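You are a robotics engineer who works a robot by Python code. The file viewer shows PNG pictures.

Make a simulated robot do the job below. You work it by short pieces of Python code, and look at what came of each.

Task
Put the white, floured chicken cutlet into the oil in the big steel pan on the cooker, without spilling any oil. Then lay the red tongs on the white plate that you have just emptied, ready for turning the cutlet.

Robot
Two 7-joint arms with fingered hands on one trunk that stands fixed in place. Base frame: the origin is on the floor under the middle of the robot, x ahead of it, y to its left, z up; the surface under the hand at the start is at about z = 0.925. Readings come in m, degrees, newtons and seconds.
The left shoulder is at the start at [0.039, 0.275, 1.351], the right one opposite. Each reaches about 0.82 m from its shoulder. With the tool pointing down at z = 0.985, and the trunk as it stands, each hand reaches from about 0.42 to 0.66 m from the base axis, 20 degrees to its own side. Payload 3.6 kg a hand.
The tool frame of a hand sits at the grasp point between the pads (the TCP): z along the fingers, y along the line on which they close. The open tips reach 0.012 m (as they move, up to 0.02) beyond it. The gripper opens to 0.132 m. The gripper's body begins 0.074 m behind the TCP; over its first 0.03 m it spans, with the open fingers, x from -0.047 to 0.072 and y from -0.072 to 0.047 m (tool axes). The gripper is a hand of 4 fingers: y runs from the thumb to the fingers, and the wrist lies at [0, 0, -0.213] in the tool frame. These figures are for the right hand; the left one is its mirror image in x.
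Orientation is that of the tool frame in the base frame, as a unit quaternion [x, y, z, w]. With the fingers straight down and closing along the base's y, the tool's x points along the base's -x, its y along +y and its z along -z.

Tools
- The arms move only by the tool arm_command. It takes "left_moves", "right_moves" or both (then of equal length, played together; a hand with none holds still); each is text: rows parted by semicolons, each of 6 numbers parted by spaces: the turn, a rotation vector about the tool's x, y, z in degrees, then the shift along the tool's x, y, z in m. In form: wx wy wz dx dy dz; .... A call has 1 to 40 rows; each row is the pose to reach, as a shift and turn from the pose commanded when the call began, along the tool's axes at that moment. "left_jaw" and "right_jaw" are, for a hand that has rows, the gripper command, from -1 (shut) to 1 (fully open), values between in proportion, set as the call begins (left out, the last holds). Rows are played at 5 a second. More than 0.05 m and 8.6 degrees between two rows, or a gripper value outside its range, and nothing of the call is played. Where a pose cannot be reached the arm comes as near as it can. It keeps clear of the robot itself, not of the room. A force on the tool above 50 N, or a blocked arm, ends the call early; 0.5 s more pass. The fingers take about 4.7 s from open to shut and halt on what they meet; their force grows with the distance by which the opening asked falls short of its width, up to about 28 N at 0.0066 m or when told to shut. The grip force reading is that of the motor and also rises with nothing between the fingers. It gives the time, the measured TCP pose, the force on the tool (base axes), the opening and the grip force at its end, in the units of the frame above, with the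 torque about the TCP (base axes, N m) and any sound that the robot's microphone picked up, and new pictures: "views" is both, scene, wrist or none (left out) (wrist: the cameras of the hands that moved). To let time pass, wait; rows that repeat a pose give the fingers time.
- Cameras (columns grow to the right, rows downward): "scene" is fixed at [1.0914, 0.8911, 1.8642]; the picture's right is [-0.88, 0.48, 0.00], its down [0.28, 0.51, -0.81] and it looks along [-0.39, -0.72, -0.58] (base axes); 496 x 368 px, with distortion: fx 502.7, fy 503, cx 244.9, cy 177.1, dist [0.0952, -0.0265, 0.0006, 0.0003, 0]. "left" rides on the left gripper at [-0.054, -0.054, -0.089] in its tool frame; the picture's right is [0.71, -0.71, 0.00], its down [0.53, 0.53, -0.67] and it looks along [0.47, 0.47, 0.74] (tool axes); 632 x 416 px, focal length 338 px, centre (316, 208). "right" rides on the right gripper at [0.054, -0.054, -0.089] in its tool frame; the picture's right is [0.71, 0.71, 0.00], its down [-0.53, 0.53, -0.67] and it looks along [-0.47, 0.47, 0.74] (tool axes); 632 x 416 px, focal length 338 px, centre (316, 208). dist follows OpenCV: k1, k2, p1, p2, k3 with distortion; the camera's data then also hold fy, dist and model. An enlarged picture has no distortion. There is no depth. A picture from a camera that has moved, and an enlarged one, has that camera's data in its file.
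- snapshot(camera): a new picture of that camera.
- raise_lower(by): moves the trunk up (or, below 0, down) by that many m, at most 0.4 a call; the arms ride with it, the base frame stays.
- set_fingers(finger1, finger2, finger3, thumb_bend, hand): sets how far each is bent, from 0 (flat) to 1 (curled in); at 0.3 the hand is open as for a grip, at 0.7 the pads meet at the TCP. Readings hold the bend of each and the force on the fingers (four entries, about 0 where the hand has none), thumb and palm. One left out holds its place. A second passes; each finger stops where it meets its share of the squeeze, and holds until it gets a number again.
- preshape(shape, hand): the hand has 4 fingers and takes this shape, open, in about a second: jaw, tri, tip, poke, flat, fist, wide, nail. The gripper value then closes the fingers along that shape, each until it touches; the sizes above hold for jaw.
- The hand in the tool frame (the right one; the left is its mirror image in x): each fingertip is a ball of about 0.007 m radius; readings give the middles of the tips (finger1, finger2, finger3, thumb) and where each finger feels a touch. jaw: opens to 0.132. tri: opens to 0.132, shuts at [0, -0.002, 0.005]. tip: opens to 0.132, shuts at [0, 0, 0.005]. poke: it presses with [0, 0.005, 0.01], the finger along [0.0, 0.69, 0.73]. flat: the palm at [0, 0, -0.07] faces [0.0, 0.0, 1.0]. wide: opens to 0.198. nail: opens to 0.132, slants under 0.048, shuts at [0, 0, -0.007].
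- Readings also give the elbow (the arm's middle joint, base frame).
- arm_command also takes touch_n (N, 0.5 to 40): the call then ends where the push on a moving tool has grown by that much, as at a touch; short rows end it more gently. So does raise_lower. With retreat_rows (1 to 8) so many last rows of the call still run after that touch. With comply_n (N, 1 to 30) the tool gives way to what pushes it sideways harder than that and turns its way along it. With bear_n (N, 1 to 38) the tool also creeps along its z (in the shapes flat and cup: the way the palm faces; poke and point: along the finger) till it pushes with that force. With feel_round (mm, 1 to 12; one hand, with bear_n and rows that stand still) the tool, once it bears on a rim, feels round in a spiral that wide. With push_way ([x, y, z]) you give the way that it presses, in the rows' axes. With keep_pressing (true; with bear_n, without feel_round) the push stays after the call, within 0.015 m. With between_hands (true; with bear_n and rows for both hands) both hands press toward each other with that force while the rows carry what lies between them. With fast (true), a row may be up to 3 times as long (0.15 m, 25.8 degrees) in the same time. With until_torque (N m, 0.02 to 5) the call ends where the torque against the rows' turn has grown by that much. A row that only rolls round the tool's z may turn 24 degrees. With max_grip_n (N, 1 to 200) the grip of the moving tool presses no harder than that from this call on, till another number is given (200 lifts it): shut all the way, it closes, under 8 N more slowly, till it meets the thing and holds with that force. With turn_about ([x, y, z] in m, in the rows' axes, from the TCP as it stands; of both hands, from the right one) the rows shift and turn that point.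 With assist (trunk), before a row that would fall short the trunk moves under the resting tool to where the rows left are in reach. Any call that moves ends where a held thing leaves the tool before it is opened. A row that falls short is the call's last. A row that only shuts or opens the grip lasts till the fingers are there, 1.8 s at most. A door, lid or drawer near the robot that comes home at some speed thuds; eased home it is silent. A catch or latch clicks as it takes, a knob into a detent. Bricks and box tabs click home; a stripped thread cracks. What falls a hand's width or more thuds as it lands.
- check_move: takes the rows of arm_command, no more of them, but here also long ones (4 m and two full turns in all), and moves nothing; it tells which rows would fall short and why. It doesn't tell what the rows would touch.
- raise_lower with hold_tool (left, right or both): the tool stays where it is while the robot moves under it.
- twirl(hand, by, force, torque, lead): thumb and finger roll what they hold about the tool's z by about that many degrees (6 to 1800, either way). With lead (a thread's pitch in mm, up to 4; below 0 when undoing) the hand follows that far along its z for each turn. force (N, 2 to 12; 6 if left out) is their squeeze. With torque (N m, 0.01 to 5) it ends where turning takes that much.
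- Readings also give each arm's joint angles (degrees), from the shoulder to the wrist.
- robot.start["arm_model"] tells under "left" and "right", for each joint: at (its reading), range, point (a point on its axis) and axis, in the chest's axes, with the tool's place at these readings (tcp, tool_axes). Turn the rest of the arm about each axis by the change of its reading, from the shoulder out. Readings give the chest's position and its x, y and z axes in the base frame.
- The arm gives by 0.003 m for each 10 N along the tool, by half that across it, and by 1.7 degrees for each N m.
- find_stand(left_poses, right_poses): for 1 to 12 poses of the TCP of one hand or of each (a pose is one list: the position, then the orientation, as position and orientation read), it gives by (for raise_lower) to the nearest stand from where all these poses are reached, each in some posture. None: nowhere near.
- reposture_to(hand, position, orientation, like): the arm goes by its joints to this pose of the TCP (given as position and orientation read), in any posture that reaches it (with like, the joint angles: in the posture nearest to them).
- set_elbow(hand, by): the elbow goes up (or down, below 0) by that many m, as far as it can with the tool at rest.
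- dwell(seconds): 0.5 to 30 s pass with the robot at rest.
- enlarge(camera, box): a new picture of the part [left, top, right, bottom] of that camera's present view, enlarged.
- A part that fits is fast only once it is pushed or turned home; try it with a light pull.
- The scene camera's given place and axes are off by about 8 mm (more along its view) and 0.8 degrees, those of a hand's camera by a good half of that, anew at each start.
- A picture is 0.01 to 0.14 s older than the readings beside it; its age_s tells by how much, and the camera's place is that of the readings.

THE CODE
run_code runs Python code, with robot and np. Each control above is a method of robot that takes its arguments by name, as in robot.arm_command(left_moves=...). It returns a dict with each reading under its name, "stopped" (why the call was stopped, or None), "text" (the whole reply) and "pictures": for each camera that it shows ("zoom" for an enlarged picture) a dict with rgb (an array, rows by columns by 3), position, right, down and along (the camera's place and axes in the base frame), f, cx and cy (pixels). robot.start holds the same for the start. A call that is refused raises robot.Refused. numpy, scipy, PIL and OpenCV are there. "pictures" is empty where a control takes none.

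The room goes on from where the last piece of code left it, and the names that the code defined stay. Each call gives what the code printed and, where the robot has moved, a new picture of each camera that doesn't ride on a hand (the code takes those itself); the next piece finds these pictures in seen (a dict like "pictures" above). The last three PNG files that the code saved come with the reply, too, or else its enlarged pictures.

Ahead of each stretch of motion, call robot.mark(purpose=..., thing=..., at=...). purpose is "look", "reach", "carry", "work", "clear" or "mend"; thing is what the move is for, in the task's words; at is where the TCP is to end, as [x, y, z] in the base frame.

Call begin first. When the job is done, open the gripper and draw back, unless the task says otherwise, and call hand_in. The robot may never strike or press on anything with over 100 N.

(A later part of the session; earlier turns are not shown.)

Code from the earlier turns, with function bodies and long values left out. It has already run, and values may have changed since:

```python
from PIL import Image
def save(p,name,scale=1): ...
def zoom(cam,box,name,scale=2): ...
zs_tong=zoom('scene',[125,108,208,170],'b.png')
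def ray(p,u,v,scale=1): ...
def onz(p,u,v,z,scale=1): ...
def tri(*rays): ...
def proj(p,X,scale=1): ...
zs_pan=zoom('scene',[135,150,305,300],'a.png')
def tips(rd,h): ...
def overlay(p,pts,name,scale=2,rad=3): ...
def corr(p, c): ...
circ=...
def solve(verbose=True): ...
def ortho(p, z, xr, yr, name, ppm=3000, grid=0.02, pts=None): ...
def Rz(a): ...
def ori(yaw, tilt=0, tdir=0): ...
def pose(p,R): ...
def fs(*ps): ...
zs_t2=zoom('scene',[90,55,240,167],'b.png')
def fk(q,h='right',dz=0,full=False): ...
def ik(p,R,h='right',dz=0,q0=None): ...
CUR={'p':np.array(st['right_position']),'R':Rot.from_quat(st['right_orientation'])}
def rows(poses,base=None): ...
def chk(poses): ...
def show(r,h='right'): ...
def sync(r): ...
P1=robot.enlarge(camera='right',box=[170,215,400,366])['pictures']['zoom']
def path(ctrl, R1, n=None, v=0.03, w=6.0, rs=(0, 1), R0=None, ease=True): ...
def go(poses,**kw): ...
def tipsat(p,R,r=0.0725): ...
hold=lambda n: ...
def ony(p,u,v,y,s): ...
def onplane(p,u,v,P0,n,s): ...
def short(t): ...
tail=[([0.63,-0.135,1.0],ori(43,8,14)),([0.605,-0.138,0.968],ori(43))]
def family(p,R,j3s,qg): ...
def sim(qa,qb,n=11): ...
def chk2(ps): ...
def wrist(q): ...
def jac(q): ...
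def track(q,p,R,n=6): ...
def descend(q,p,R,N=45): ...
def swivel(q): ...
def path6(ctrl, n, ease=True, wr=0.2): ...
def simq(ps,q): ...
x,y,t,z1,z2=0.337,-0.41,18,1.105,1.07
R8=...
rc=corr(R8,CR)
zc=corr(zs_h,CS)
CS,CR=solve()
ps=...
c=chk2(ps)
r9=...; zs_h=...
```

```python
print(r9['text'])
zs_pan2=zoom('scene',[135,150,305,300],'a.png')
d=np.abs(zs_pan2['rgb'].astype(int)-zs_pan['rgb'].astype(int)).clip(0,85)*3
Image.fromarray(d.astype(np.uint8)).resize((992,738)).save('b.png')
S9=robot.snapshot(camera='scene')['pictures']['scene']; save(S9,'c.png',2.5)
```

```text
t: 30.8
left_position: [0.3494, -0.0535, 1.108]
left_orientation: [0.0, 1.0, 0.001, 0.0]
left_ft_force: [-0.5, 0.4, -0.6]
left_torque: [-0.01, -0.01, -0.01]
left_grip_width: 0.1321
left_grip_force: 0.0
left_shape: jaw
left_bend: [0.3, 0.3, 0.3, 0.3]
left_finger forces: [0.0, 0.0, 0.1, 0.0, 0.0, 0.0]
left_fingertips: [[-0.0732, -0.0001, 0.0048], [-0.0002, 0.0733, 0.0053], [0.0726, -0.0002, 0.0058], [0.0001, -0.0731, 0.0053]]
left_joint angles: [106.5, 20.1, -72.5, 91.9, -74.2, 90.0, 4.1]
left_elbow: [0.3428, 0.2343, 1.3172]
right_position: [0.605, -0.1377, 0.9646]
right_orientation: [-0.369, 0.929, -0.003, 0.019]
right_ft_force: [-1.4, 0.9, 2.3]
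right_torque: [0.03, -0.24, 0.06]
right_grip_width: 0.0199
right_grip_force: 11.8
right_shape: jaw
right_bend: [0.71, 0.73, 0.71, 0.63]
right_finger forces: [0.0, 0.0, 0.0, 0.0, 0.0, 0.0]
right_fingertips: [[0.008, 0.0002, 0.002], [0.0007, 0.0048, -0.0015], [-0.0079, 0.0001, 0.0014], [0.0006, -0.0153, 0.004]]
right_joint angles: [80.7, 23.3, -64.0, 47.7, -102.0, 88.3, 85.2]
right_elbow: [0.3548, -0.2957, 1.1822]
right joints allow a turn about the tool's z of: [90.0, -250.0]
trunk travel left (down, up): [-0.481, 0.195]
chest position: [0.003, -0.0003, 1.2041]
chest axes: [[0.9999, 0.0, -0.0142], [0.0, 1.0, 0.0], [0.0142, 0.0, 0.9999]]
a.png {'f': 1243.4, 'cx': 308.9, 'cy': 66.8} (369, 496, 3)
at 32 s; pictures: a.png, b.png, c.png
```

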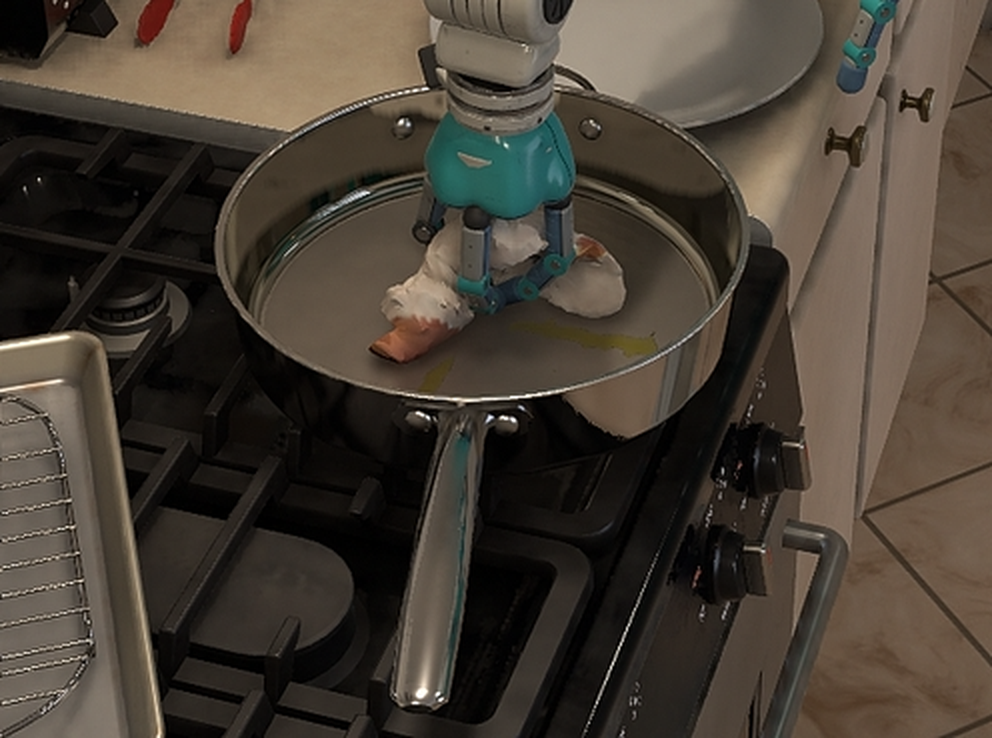

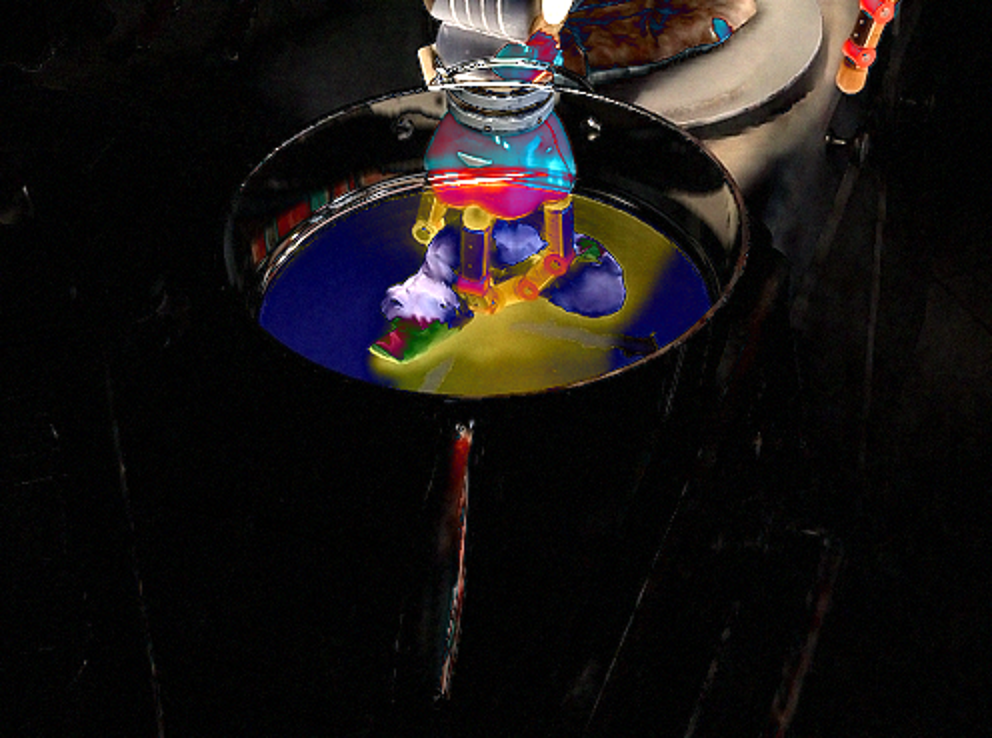

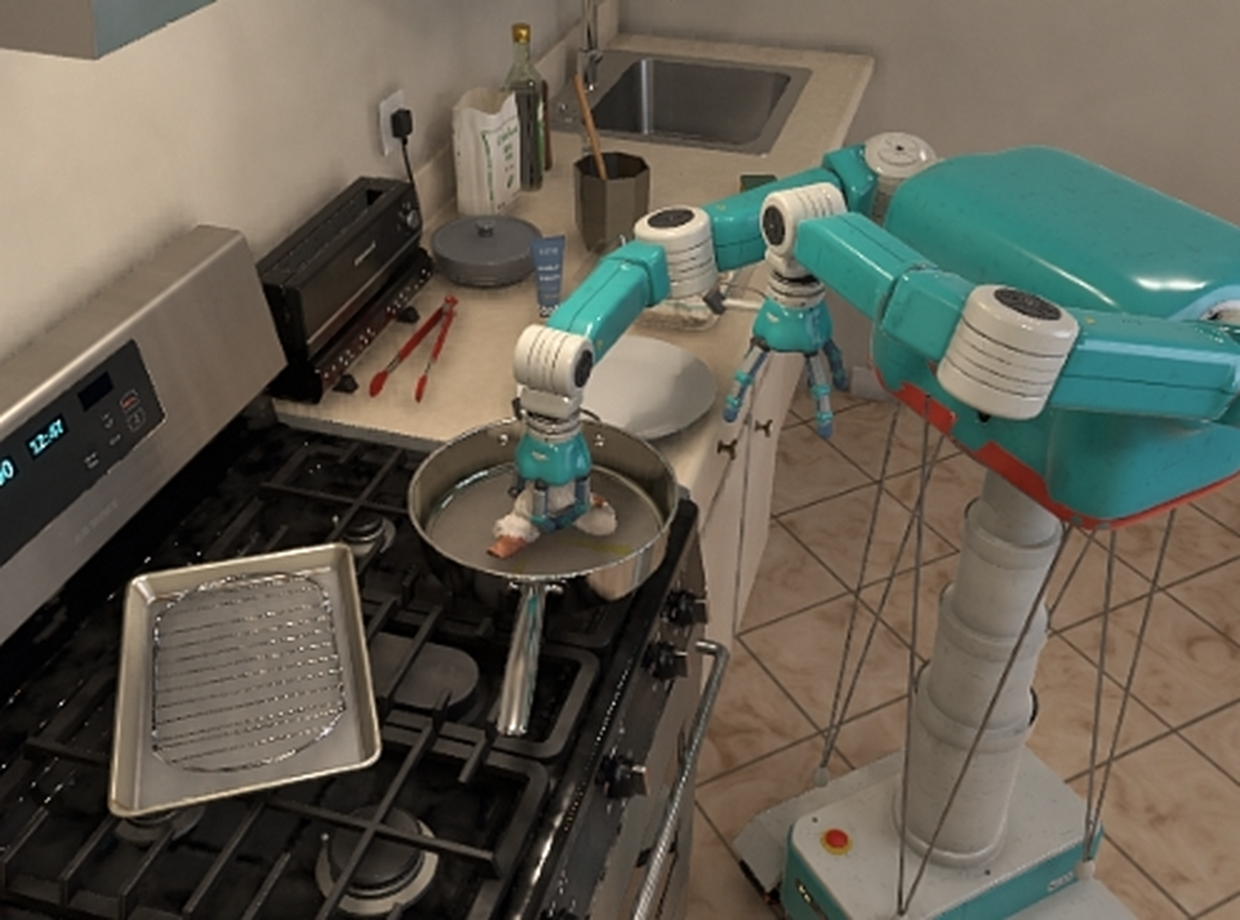

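```python
robot.mark(purpose='clear',thing='floured chicken cutlet',at=[0.606,-0.139,0.965])
r10=go(hold(3),right_jaw=1)
print([l for l in r10['text'].split('\n') if 'sound' in l or 'heard' in l])
R10=robot.snapshot(camera='right')['pictures']['right']; save(R10,'a.png',2)
zs_h=zoom('scene',[145,135,295,247],'b.png')
```

```text
stopped None t 33.3
  position [0.6053, -0.1375, 0.9626]
  orientation [-0.368, 0.93, -0.003, 0.016]
  ft_force [0.0, 0.1, 0.6]
  torque [-0.02, -0.02, -0.03]
  grip_width 0.1315
  grip_force 0.0
  bend [0.3, 0.31, 0.3, 0.29]
  finger forces [0.1, 0.1, 0.1, 0.1, 0.0, 0.0]
  fingertips [[0.0737, -0.0006, 0.0056], [-0.0004, 0.0721, 0.0064], [-0.0727, -0.0005, 0.0052], [-0.0004, -0.0733, 0.0056]]
  joint angles [80.7, 23.1, -64.0, 47.1, -101.9, 88.5, 85.0]
  elbow [0.3526, -0.2939, 1.1812]
  chest [0.0033, -0.0003, 1.2041] left [0.3496, -0.0535, 1.108]
[]
b.png {'f': 1658.5, 'cx': 329.6, 'cy': 138.7} (369, 496, 3)
at 34 s; pictures: scene, a.png, b.png
```

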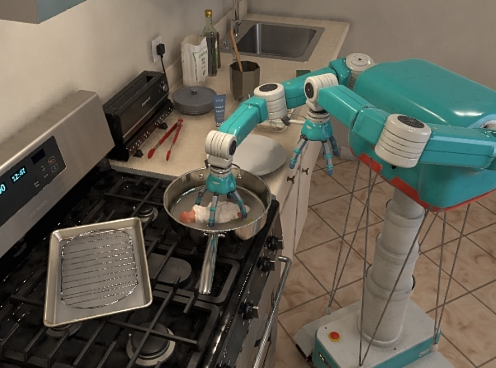

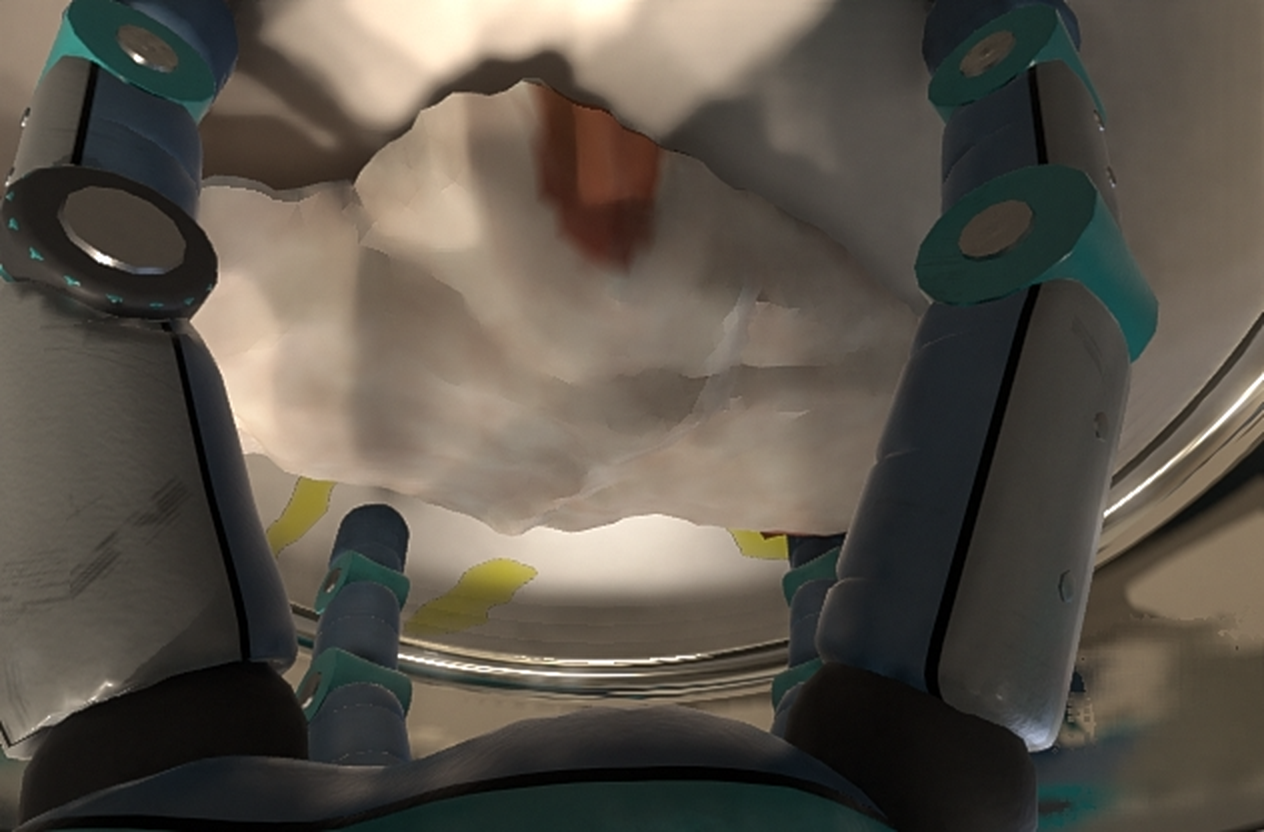

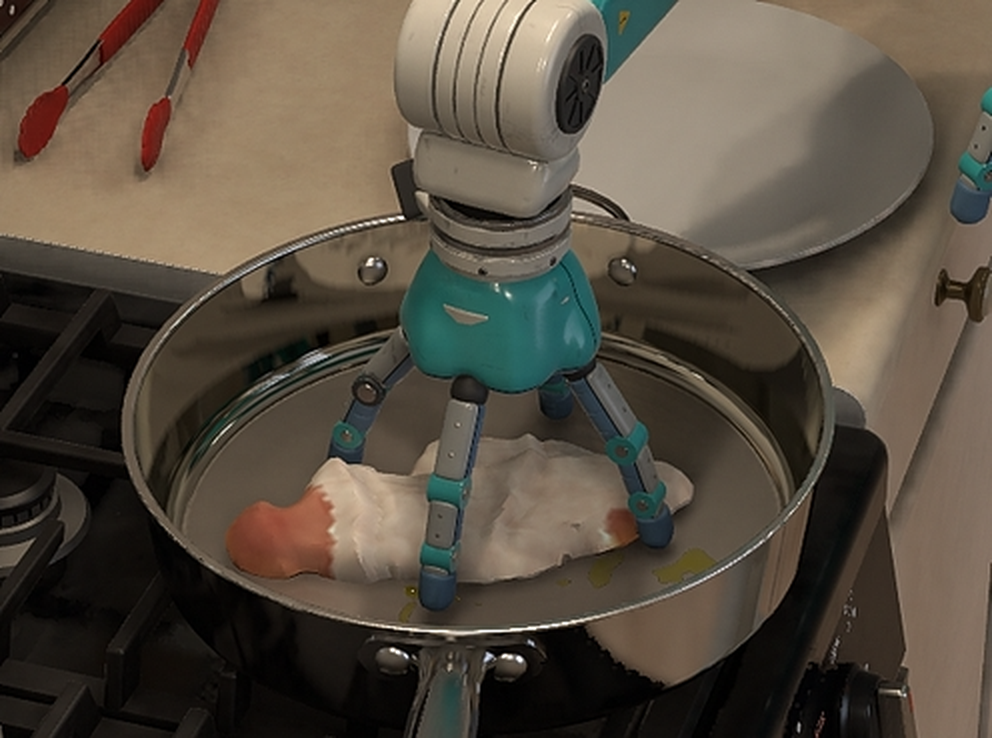

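```python
CS1=np.r_[0.0075,-0.0001,-0.0101,np.radians([0.6229,0.0112,-0.3935])]; CR1=np.r_[0.0064,0.0029,0.0009,np.radians([-0.6354,0.6719,0.3149])]
CS=(CS+CS1)/2;CR=(CR+CR1)/2
zt=corr(zs_tong,CS);zt2=corr(zs_t2,CS)
H=onz(zt,653,131,0.955,2);A=onz(zt,283,600,0.935,2);B=onz(zt,502,625,0.935,2)
ax=((A+B)/2-H);ax[2]=0;L=np.linalg.norm(ax);ax/=L;nn=np.array([ax[1],-ax[0],0]);print(H,A,B,L,np.degrees(np.arctan2(ax[1],ax[0])))
sn=lambda X:np.array([(X-H)@ax,(X-H)@nn,X[2]])
c0=onz(zt2,250,700,0.935,2);ta=np.array([0.712,0.702,0]);print('corner',c0,sn(c0))
for uv in [(258,665),(246,615),(220,580),(216,540),(200,400),(150,395)]: print(uv,sn(onplane(zt2,*uv,c0,ta,2)))
for uv in [(190,590),(222,555),(487,257),(513,228)]: print('foot',sn(onz(zt,*uv,0.925,2)))
for s in (0.09,0.11,0.13):
    G=H+ax*s;G[2]=0.945
    for t in (6,8,10,12):
        print(s,G,t,chk2([([0.606,-0.139,1.07],ori(43,4,14)),([0.56,-0.5,1.08],ori(10,t+4,-30)),(G+[-0.01,0.007,0.06],ori(6,t,-35)),(G,ori(6,t,-35))]))
```

```text
[ 0.5001 -0.7127  0.955 ] [ 0.6891 -0.5327  0.935 ] [ 0.6379 -0.4911  0.935 ] 0.25887277490791827 50.85197260503386
corner [ 0.7571 -0.5477  0.935 ] [0.2902 0.0951 0.935 ]
(258, 665) [0.291  0.0875 0.9578]
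(246, 615) [0.2907 0.0902 0.9872]
(220, 580) [0.2894 0.1021 1.0056]
(216, 540) [0.2896 0.1009 1.029 ]
(200, 400) [0.2899 0.0981 1.1079]
(150, 395) [0.2869 0.1254 1.1061]
foot [0.2446 0.0677 0.925 ]
foot [0.2246 0.0653 0.925 ]
foot [0.0386 0.0453 0.925 ]
foot [0.0189 0.0431 0.925 ]
0.09 [ 0.5569 -0.6429  0.945 ] 6 right hand would fall short: row 4 (row 4: the arm is stretc ... (row 4: the arm is stretched; short by 0.026 m and 0.0 degrees; the last pose is in reach with the trunk moved by -0.1 m; with assist the ro
0.09 [ 0.5569 -0.6429  0.945 ] 8 every row is in reach
0.09 [ 0.5569 -0.6429  0.945 ] 10 every row is in reach
0.09 [ 0.5569 -0.6429  0.945 ] 12 every row is in reach
0.11 [ 0.5695 -0.6274  0.945 ] 6 right hand would fall short: row 4 (row 4: the arm is stretc ... (row 4: the arm is stretched; short by 0.029 m and 0.0 degrees; the last pose is in reach with the trunk moved by -0.1 m; with assist the ro
0.11 [ 0.5695 -0.6274  0.945 ] 8 every row is in reach
0.11 [ 0.5695 -0.6274  0.945 ] 10 every row is in reach
0.11 [ 0.5695 -0.6274  0.945 ] 12 every row is in reach
0.13 [ 0.5821 -0.6119  0.945 ] 6 right hand would fall short: row 4 (row 4: the arm is stretc ... (row 4: the arm is stretched; short by 0.036 m and 0.0 degrees; no clear posture reaches the last pose from here; it does with the tool turn
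0.13 [ 0.5821 -0.6119  0.945 ] 8 right hand would fall short: row 4 (row 4: the arm is stretc ... (row 4: the arm is stretched; short by 0.01 m and 0.0 degrees; the last pose is in reach with the trunk moved by -0.05 m; with assist the ro
0.13 [ 0.5821 -0.6119  0.945 ] 10 every row is in reach
0.13 [ 0.5821 -0.6119  0.945 ] 12 every row is in reach
at 36 s; pictures: scene
```

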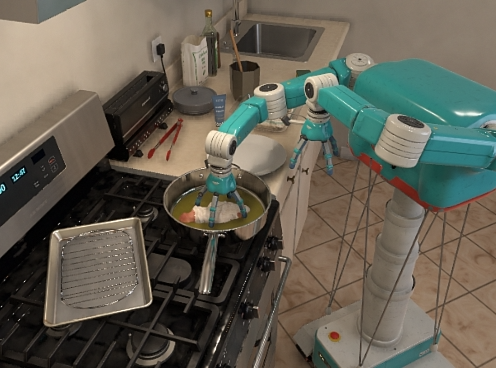

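```python
robot.mark(purpose='clear',thing='floured chicken cutlet',at=[0.604,-0.145,1.05])
ps=path([[0.606,-0.139,1.02],[0.604,-0.145,1.05]],ori(43,4,10),n=6)
r11=go(ps)
G=H+ax*0.112;G[2]=0.947;RG=ori(6,11,-37)
hov=G-RG.apply([0,0,0.07])
ps=path6([([0.595,-0.2,1.09],ori(38,6,0)),([0.56,-0.45,1.09],ori(18,10,-25)),(G-RG.apply([0,0,0.13]),RG),(hov,RG)],18)
c=chk2(ps+[(G,RG)]);print(c)
if c.startswith('every') and r11['stopped'] is None:
    robot.mark(purpose='reach',thing='red tongs',at=G.tolist())
    r12=go(ps,right_jaw=0.62)
    R12=robot.snapshot(camera='right')['pictures']['right']; save(R12,'a.png',2)
    zs_h=zoom('scene',[100,60,240,164],'b.png')
    zs_p=zoom('scene',[145,145,295,257],'c.png')
```

```text
stopped None t 37.2
  position [0.6031, -0.1435, 1.0504]
  orientation [-0.368, 0.929, -0.009, 0.033]
  ft_force [-0.3, 0.1, -0.2]
  torque [0.02, -0.02, 0.0]
  grip_width 0.1314
  grip_force 0.0
  bend [0.3, 0.3, 0.3, 0.3]
  finger forces [0.1, 0.0, 0.1, 0.0, 0.0, 0.1]
  fingertips [[0.0737, -0.0006, 0.0056], [-0.0004, 0.0721, 0.0064], [-0.0727, -0.0005, 0.0052], [-0.0004, -0.0733, 0.0056]]
  joint angles [86.8, 28.4, -61.7, 53.5, -99.1, 95.0, 87.8]
  elbow [0.3533, -0.3143, 1.2261]
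  chest [0.0034, -0.0003, 1.2041] left [0.3497, -0.0535, 1.1079]
every row is in reach
stopped None t 41.3
  position [0.5603, -0.6165, 1.0147]
  orientation [-0.055, 0.994, -0.062, 0.072]
  ft_force [0.2, -0.6, -0.1]
  torque [0.0, 0.01, 0.01]
  grip_width 0.1054
  grip_force 0.1
  bend [0.37, 0.38, 0.38, 0.38]
  finger forces [0.0, 0.0, 0.1, 0.1, 0.1, 0.1]
  fingertips [[0.0601, 0.0005, 0.0047], [-0.0003, 0.0596, 0.0052], [-0.0595, 0.0007, 0.0045], [0.0001, -0.0601, 0.0054]]
  joint angles [67.4, 67.8, -55.9, 44.8, -99.5, 83.6, 74.3]
  elbow [0.2494, -0.5125, 1.2133]
  chest [0.0031, -0.0012, 1.201] left [0.3496, -0.0535, 1.1079]
b.png {'f': 1792.6, 'cx': 513.1, 'cy': 415.2} (369, 496, 3)
c.png {'f': 1659.7, 'cx': 329.5, 'cy': 105.8} (369, 496, 3)
at 41 s; pictures: scene, a.png, b.png, c.png
```

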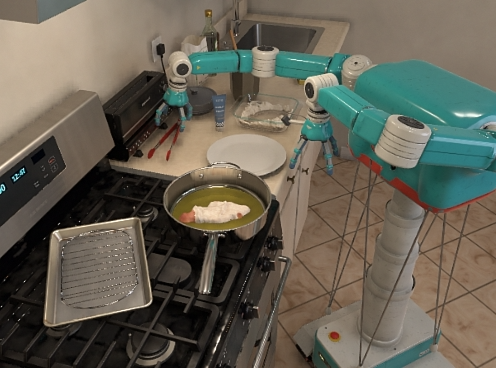

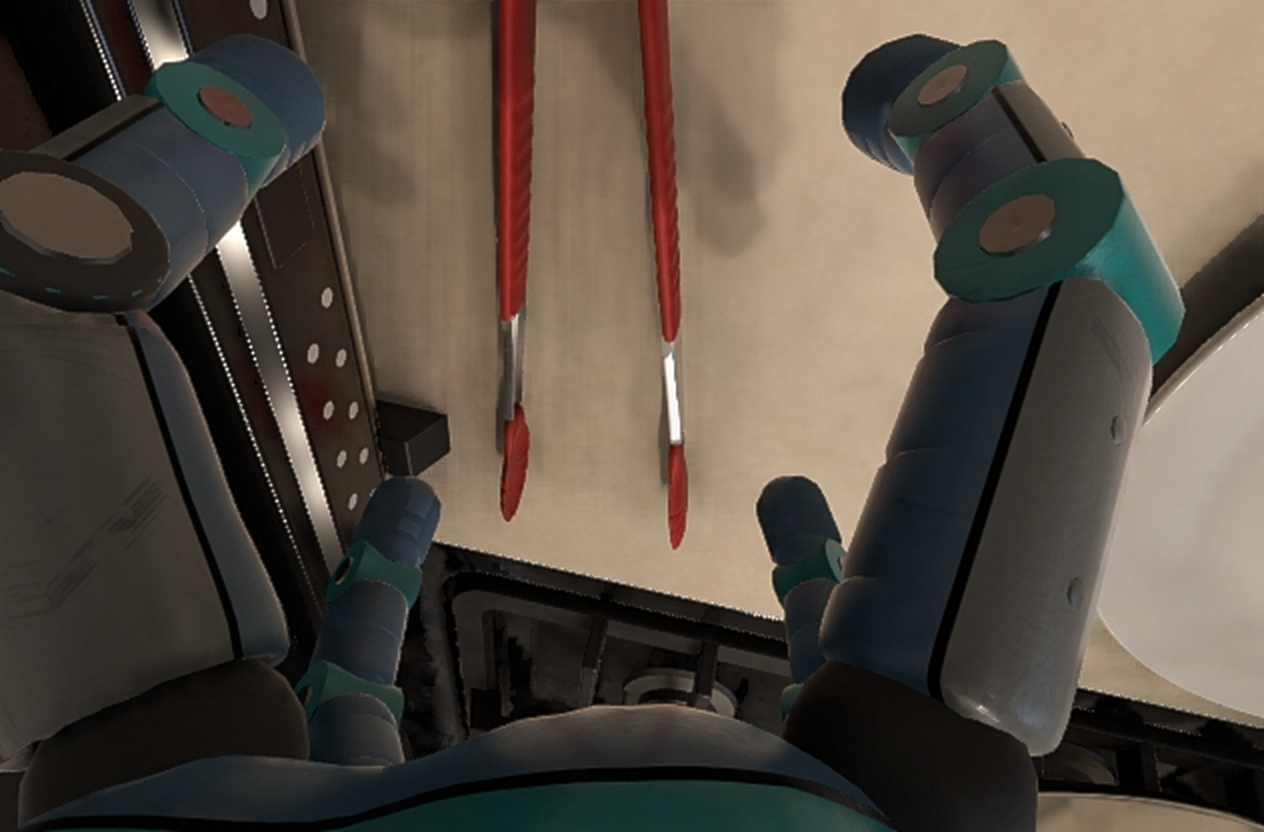

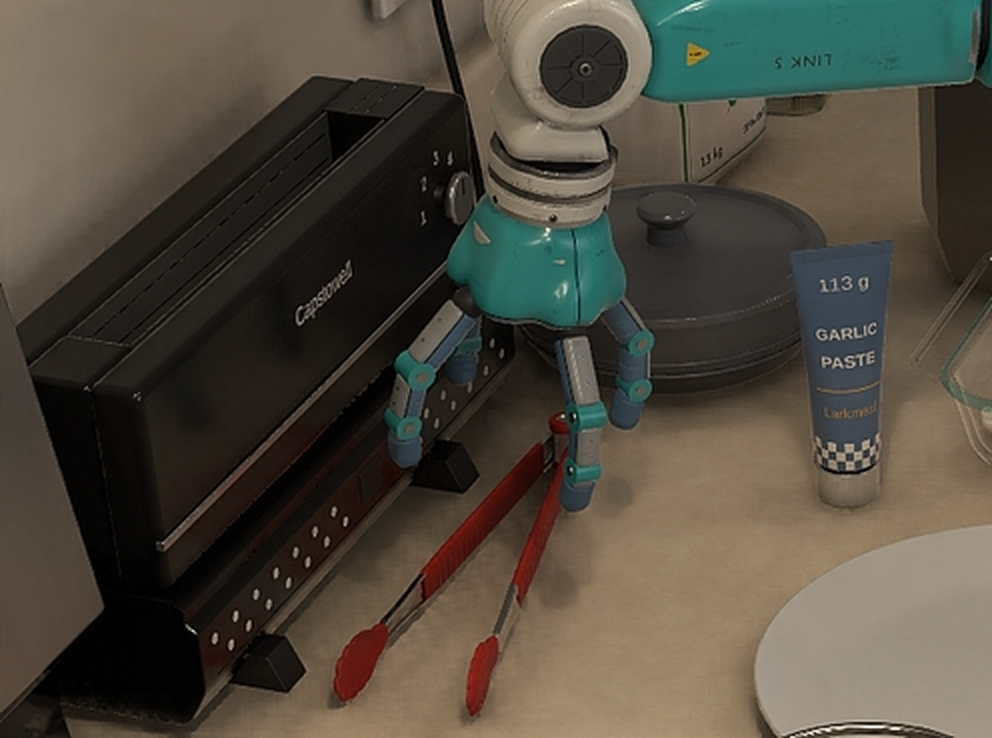

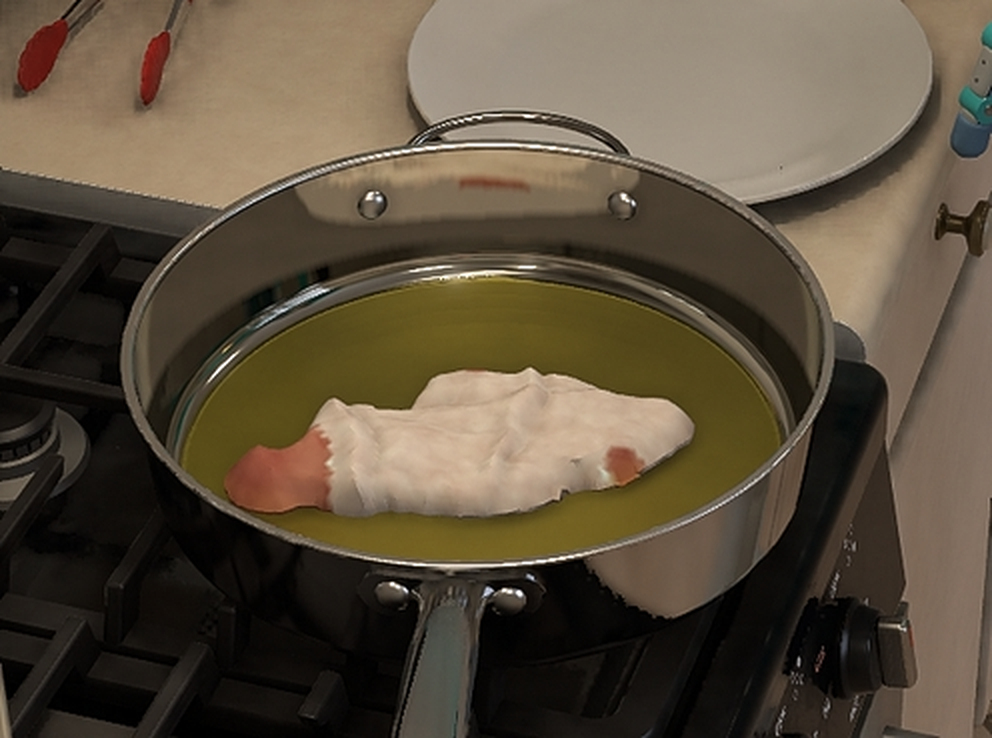

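```python
rc=corr(R12,CR)
for n,a,b in [('foot bottom front',(190,590),(450,450)),('foot bottom back',(222,555),(447,416)),('A top end',(418,392),(510,318)),('B top end',(570,408),(669,341)),('A pad start',(348,476),(508,420)),('B pad start',(535,498),(676,445)),('A tip',(275,590),(508,519)),('B tip',(497,615),(675,547))]:
    X,e=tri(ray(zt,*a,2),ray(rc,*b,2)); print(n,sn(X),np.round(e,4))
for uv in [(511,2),(509,160),(510,318),(652,2),(660,170),(669,341)]: print(uv,sn(onz(rc,*uv,0.950,2)))
T=G+RG.apply(np.array(r12['right_fingertips'])); print([sn(t) for t in T])
print(proj(corr(zs_h,CS),tips(r12,'right'),2))
```

```text
foot bottom front [0.2411 0.0697 0.9228] [0.0004 0.0004]
foot bottom back [0.2212 0.0673 0.923 ] [0.0005 0.0005]
A top end [0.1545 0.0272 0.9447] [0.0003 0.0003]
B top end [ 0.1555 -0.0208  0.9454] [0.0003 0.0003]
A pad start [0.2001 0.0338 0.9417] [0.0005 0.0005]
B pad start [ 0.2012 -0.0248  0.9418] [0.0001 0.0001]
A tip [0.258  0.0384 0.939 ] [0.0033 0.0033]
B tip [ 0.2599 -0.0299  0.9393] [0.0023 0.0023]
(511, 2) [0.0709 0.0162 0.95  ]
(509, 160) [0.1042 0.0204 0.95  ]
(510, 318) [0.1507 0.0254 0.95  ]
(652, 2) [ 0.0694 -0.0133  0.95  ]
(660, 170) [ 0.1034 -0.0164  0.95  ]
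(669, 341) [ 0.1522 -0.021   0.95  ]
[array([ 0.0698, -0.041 ,  0.9339]), array([ 0.1543, -0.0403,  0.9342]), array([0.1547, 0.0415, 0.9508]), array([0.0696, 0.0428, 0.9495])]
[[620.5701 410.8281]
 [571.5591 490.7145]
 [408.7303 445.5727]
 [460.5266 368.3737]]
at 41 s; pictures: none, as the robot has not moved
```

```python
G=H+ax*0.11+nn*0.002;G[2]=0.9435;RG=ori(6,9,-38)
ps=path([G+[0,0,0.012]],RG,n=6)
ps2=[(G+[0,0,dz],RG) for dz in np.arange(0.010,-0.0045,-0.002)]
c=chk2(ps+ps2);print(c)
if c.startswith('every'):
    robot.mark(purpose='reach',thing='red tongs',at=G.tolist())
    r13=go(ps,right_jaw=0.55)
    print([sn(t) for t in tips(r13,'right')])
    if r13['stopped'] is None and np.linalg.norm(r13['right_ft_force'])<2.5:
        r14=go(ps2,touch_n=2)
        print([sn(t) for t in tips(r14,'right')])
    R14=robot.snapshot(camera='right')['pictures']['right']; save(R14,'a.png',2)
    zs_h=zoom('scene',[120,92,220,166],'b.png')
```

```text
every row is in reach
stopped None t 42.8
  position [0.5714, -0.6282, 0.9548]
  orientation [-0.053, 0.996, -0.053, 0.058]
  ft_force [-0.2, -0.7, 0.2]
  torque [0.03, 0.01, 0.02]
  grip_width 0.1015
  grip_force 0.1
  bend [0.39, 0.39, 0.39, 0.4]
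  finger forces [0.0, 0.0, 0.0, 0.0, 0.1, 0.0]
  fingertips [[0.0578, 0.0, 0.0063], [-0.0002, 0.057, 0.0063], [-0.0581, -0.0005, 0.0048], [0.0001, -0.0568, 0.0063]]
  joint angles [69.8, 54.6, -57.4, 17.8, -99.9, 78.1, 60.4]
  elbow [0.2924, -0.4651, 1.1848]
  chest [0.0031, -0.0014, 1.201] left [0.3496, -0.0537, 1.1079]
[array([ 0.0695, -0.0372,  0.9422]), array([ 0.1508, -0.0369,  0.9422]), array([0.1515, 0.0435, 0.9565]), array([0.0705, 0.0427, 0.9549])]
stopped stopped in row 7 (right hand): the force on the tool changed by as much as was asked; the commanded pose now lies on the row's line, as far along as the tool got t 44.7
  position [0.5709, -0.6265, 0.9451]
  orientation [-0.053, 0.996, -0.053, 0.057]
  ft_force [-0.5, -0.8, 0.2]
  torque [0.0, 0.01, 0.04]
  grip_width 0.1015
  grip_force 0.1
  bend [0.39, 0.39, 0.39, 0.4]
  finger forces [0.0, 0.0, 0.0, 0.0, 0.1, 0.0]
  fingertips [[0.0578, 0.0, 0.0063], [-0.0002, 0.057, 0.0063], [-0.0581, -0.0005, 0.0048], [0.0001, -0.0568, 0.0063]]
  joint angles [70.9, 50.9, -58.8, 9.8, -98.6, 76.2, 56.2]
  elbow [0.3041, -0.4461, 1.187]
  chest [0.0029, -0.0008, 1.2019] left [0.3496, -0.0535, 1.108]
[array([ 0.0705, -0.0387,  0.9326]), array([ 0.1518, -0.0383,  0.9325]), array([0.1525, 0.042 , 0.9467]), array([0.0715, 0.0413, 0.9452])]
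b.png {'f': 2510.3, 'cx': 620.0, 'cy': 423.7} (369, 496, 3)
at 45 s; pictures: scene, a.png, b.png
```

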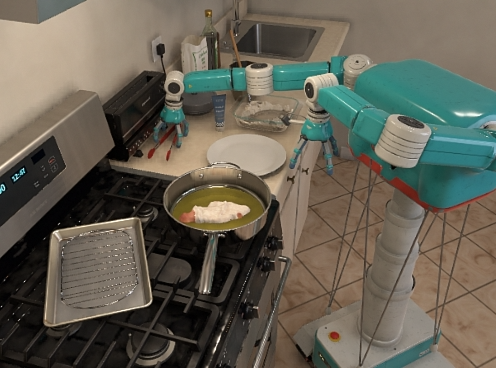

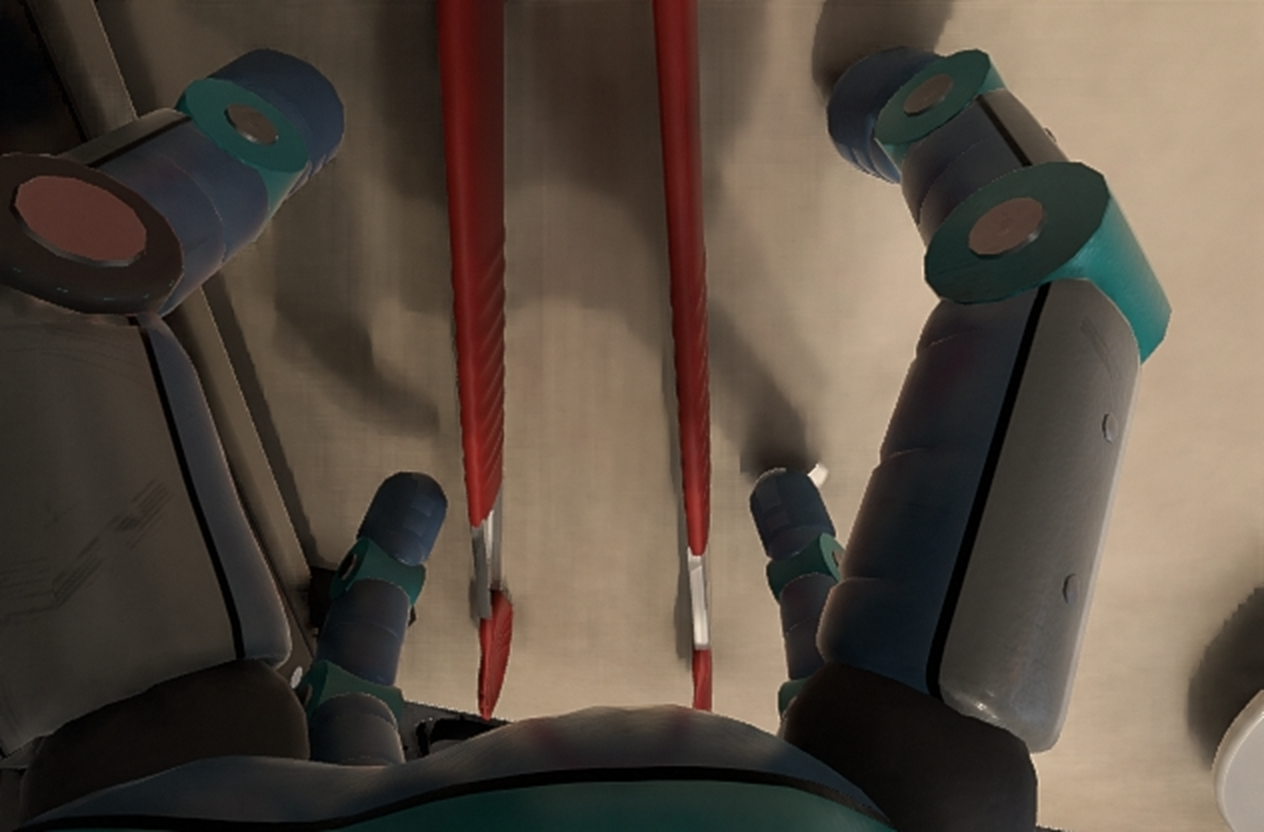

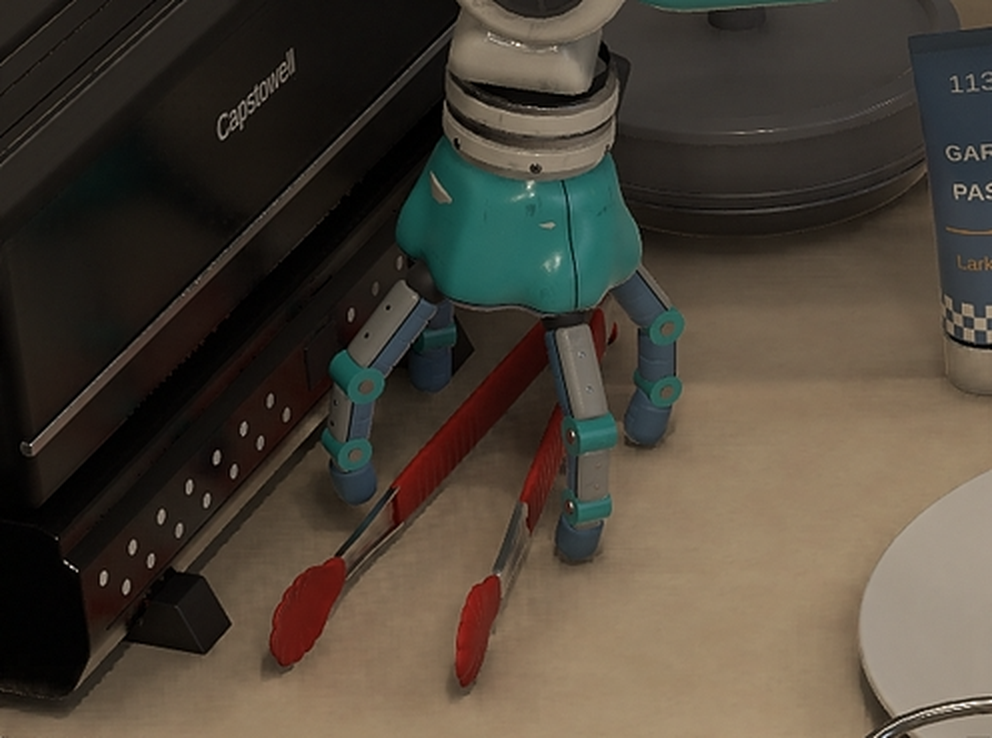

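```python
p=CUR['p']+[0,0,-0.001]
r15=go([(p,CUR['R'])]*3,right_jaw=-1,max_grip_n=10)
print([sn(t) for t in tips(r15,'right')])
R15=robot.snapshot(camera='right')['pictures']['right']; save(R15,'a.png',2)
zs_h=zoom('scene',[120,92,220,166],'b.png')
```

```text
stopped None t 45.8
  position [0.571, -0.6273, 0.9451]
  orientation [-0.053, 0.996, -0.053, 0.057]
  ft_force [1.5, -0.6, 0.4]
  torque [-0.03, 0.02, -0.01]
  grip_width 0.0874
  grip_force 0.1
  bend [0.44, 0.45, 0.45, 0.43]
  finger forces [0.0, 0.1, 0.3, 0.1, 0.1, 0.1]
  fingertips [[0.0493, 0.0003, 0.0047], [0.0001, 0.0491, 0.0057], [-0.0473, 0.0007, 0.0061], [0.0, -0.05, 0.0063]]
  joint angles [71.0, 50.7, -58.8, 9.5, -98.6, 76.1, 56.1]
  elbow [0.3036, -0.4431, 1.1876]
  chest [0.003, -0.0009, 1.2019] left [0.3497, -0.0536, 1.1079]
[array([ 0.0762, -0.0327,  0.9351]), array([ 0.1455, -0.0325,  0.934 ]), array([0.1451, 0.0345, 0.9441]), array([0.0758, 0.0371, 0.9445])]
b.png {'f': 2510.3, 'cx': 620.0, 'cy': 423.7} (369, 496, 3)
at 46 s; pictures: scene, a.png, b.png
```

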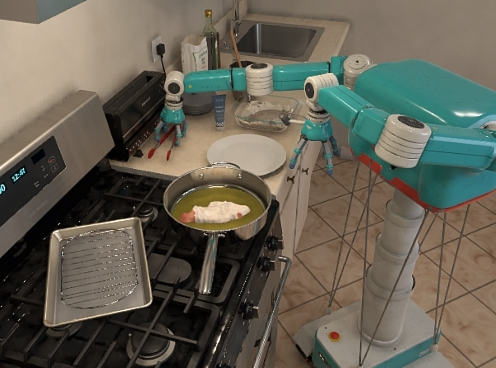

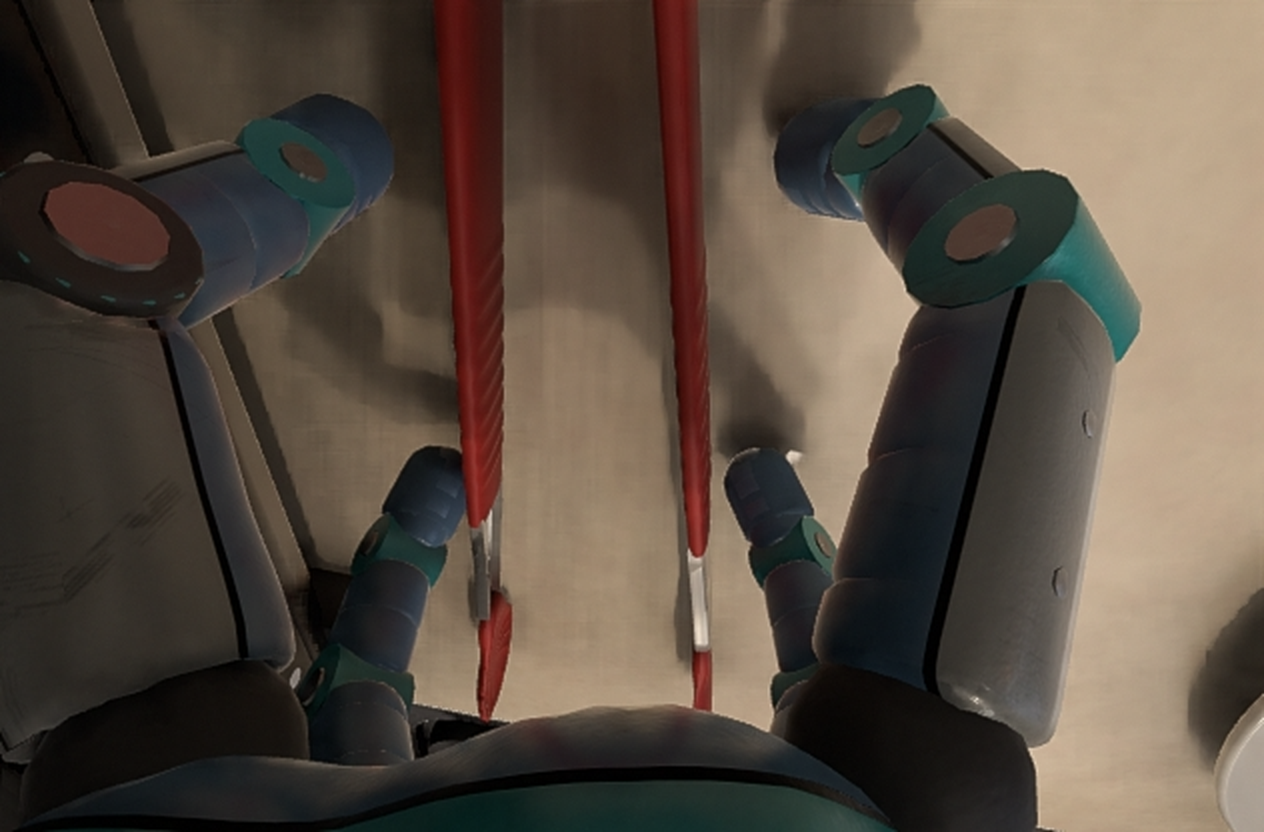

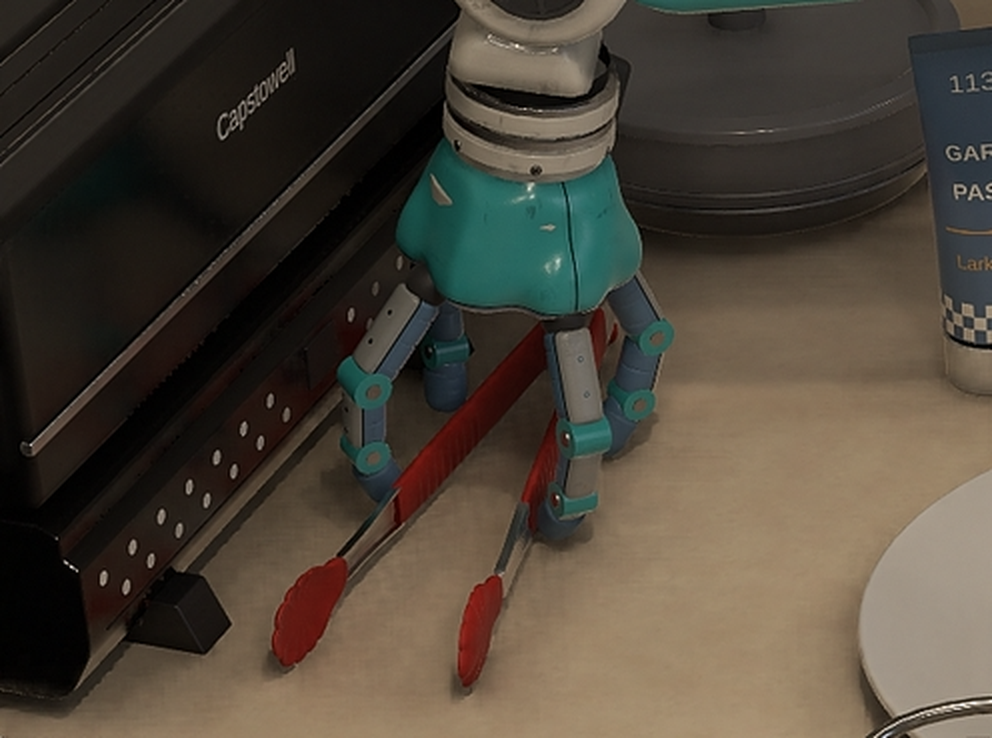

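```python
r16=robot.dwell(seconds=0.5); show(r16)
print([sn(t) for t in tips(r16,'right')]); print([l for l in r16['text'].split('\n') if 'touch' in l])
R16=robot.snapshot(camera='right')['pictures']['right']; save(R16,'a.png',2)
zs_h=zoom('scene',[120,92,220,166],'b.png')
```

```text
stopped None t 47.4
  position [0.571, -0.6274, 0.9448]
  orientation [-0.053, 0.996, -0.053, 0.057]
  ft_force [0.1, 0.3, 0.0]
  torque [0.03, 0.01, -0.01]
  grip_width 0.0552
  grip_force 9.9
  bend [0.57, 0.53, 0.5, 0.54]
  finger forces [2.9, 0.3, 0.5, 0.0, 2.7, 0.0]
  fingertips [[0.0294, -0.0007, 0.0044], [0.0007, 0.0367, 0.0056], [-0.0386, 0.0005, 0.0049], [0.0002, -0.0311, 0.0051]]
  joint angles [71.0, 50.7, -58.8, 9.5, -98.6, 76.1, 56.0]
  elbow [0.3036, -0.4431, 1.1876]
  chest [0.0032, -0.001, 1.2019] left [0.3498, -0.0537, 1.1078]
[array([ 0.0896, -0.0181,  0.9374]), array([ 0.1363, -0.0242,  0.9351]), array([0.1387, 0.0284, 0.9441]), array([0.0889, 0.0236, 0.9432])]
['right_touch: [[0.0246, -0.0031, 0.0049], -, [-0.0361, 0.0046, 0.0038], [0.0037, -0.0271, 0.0044]]']
b.png {'f': 2510.3, 'cx': 620.0, 'cy': 423.7} (369, 496, 3)
at 47 s; pictures: scene, a.png, b.png
```

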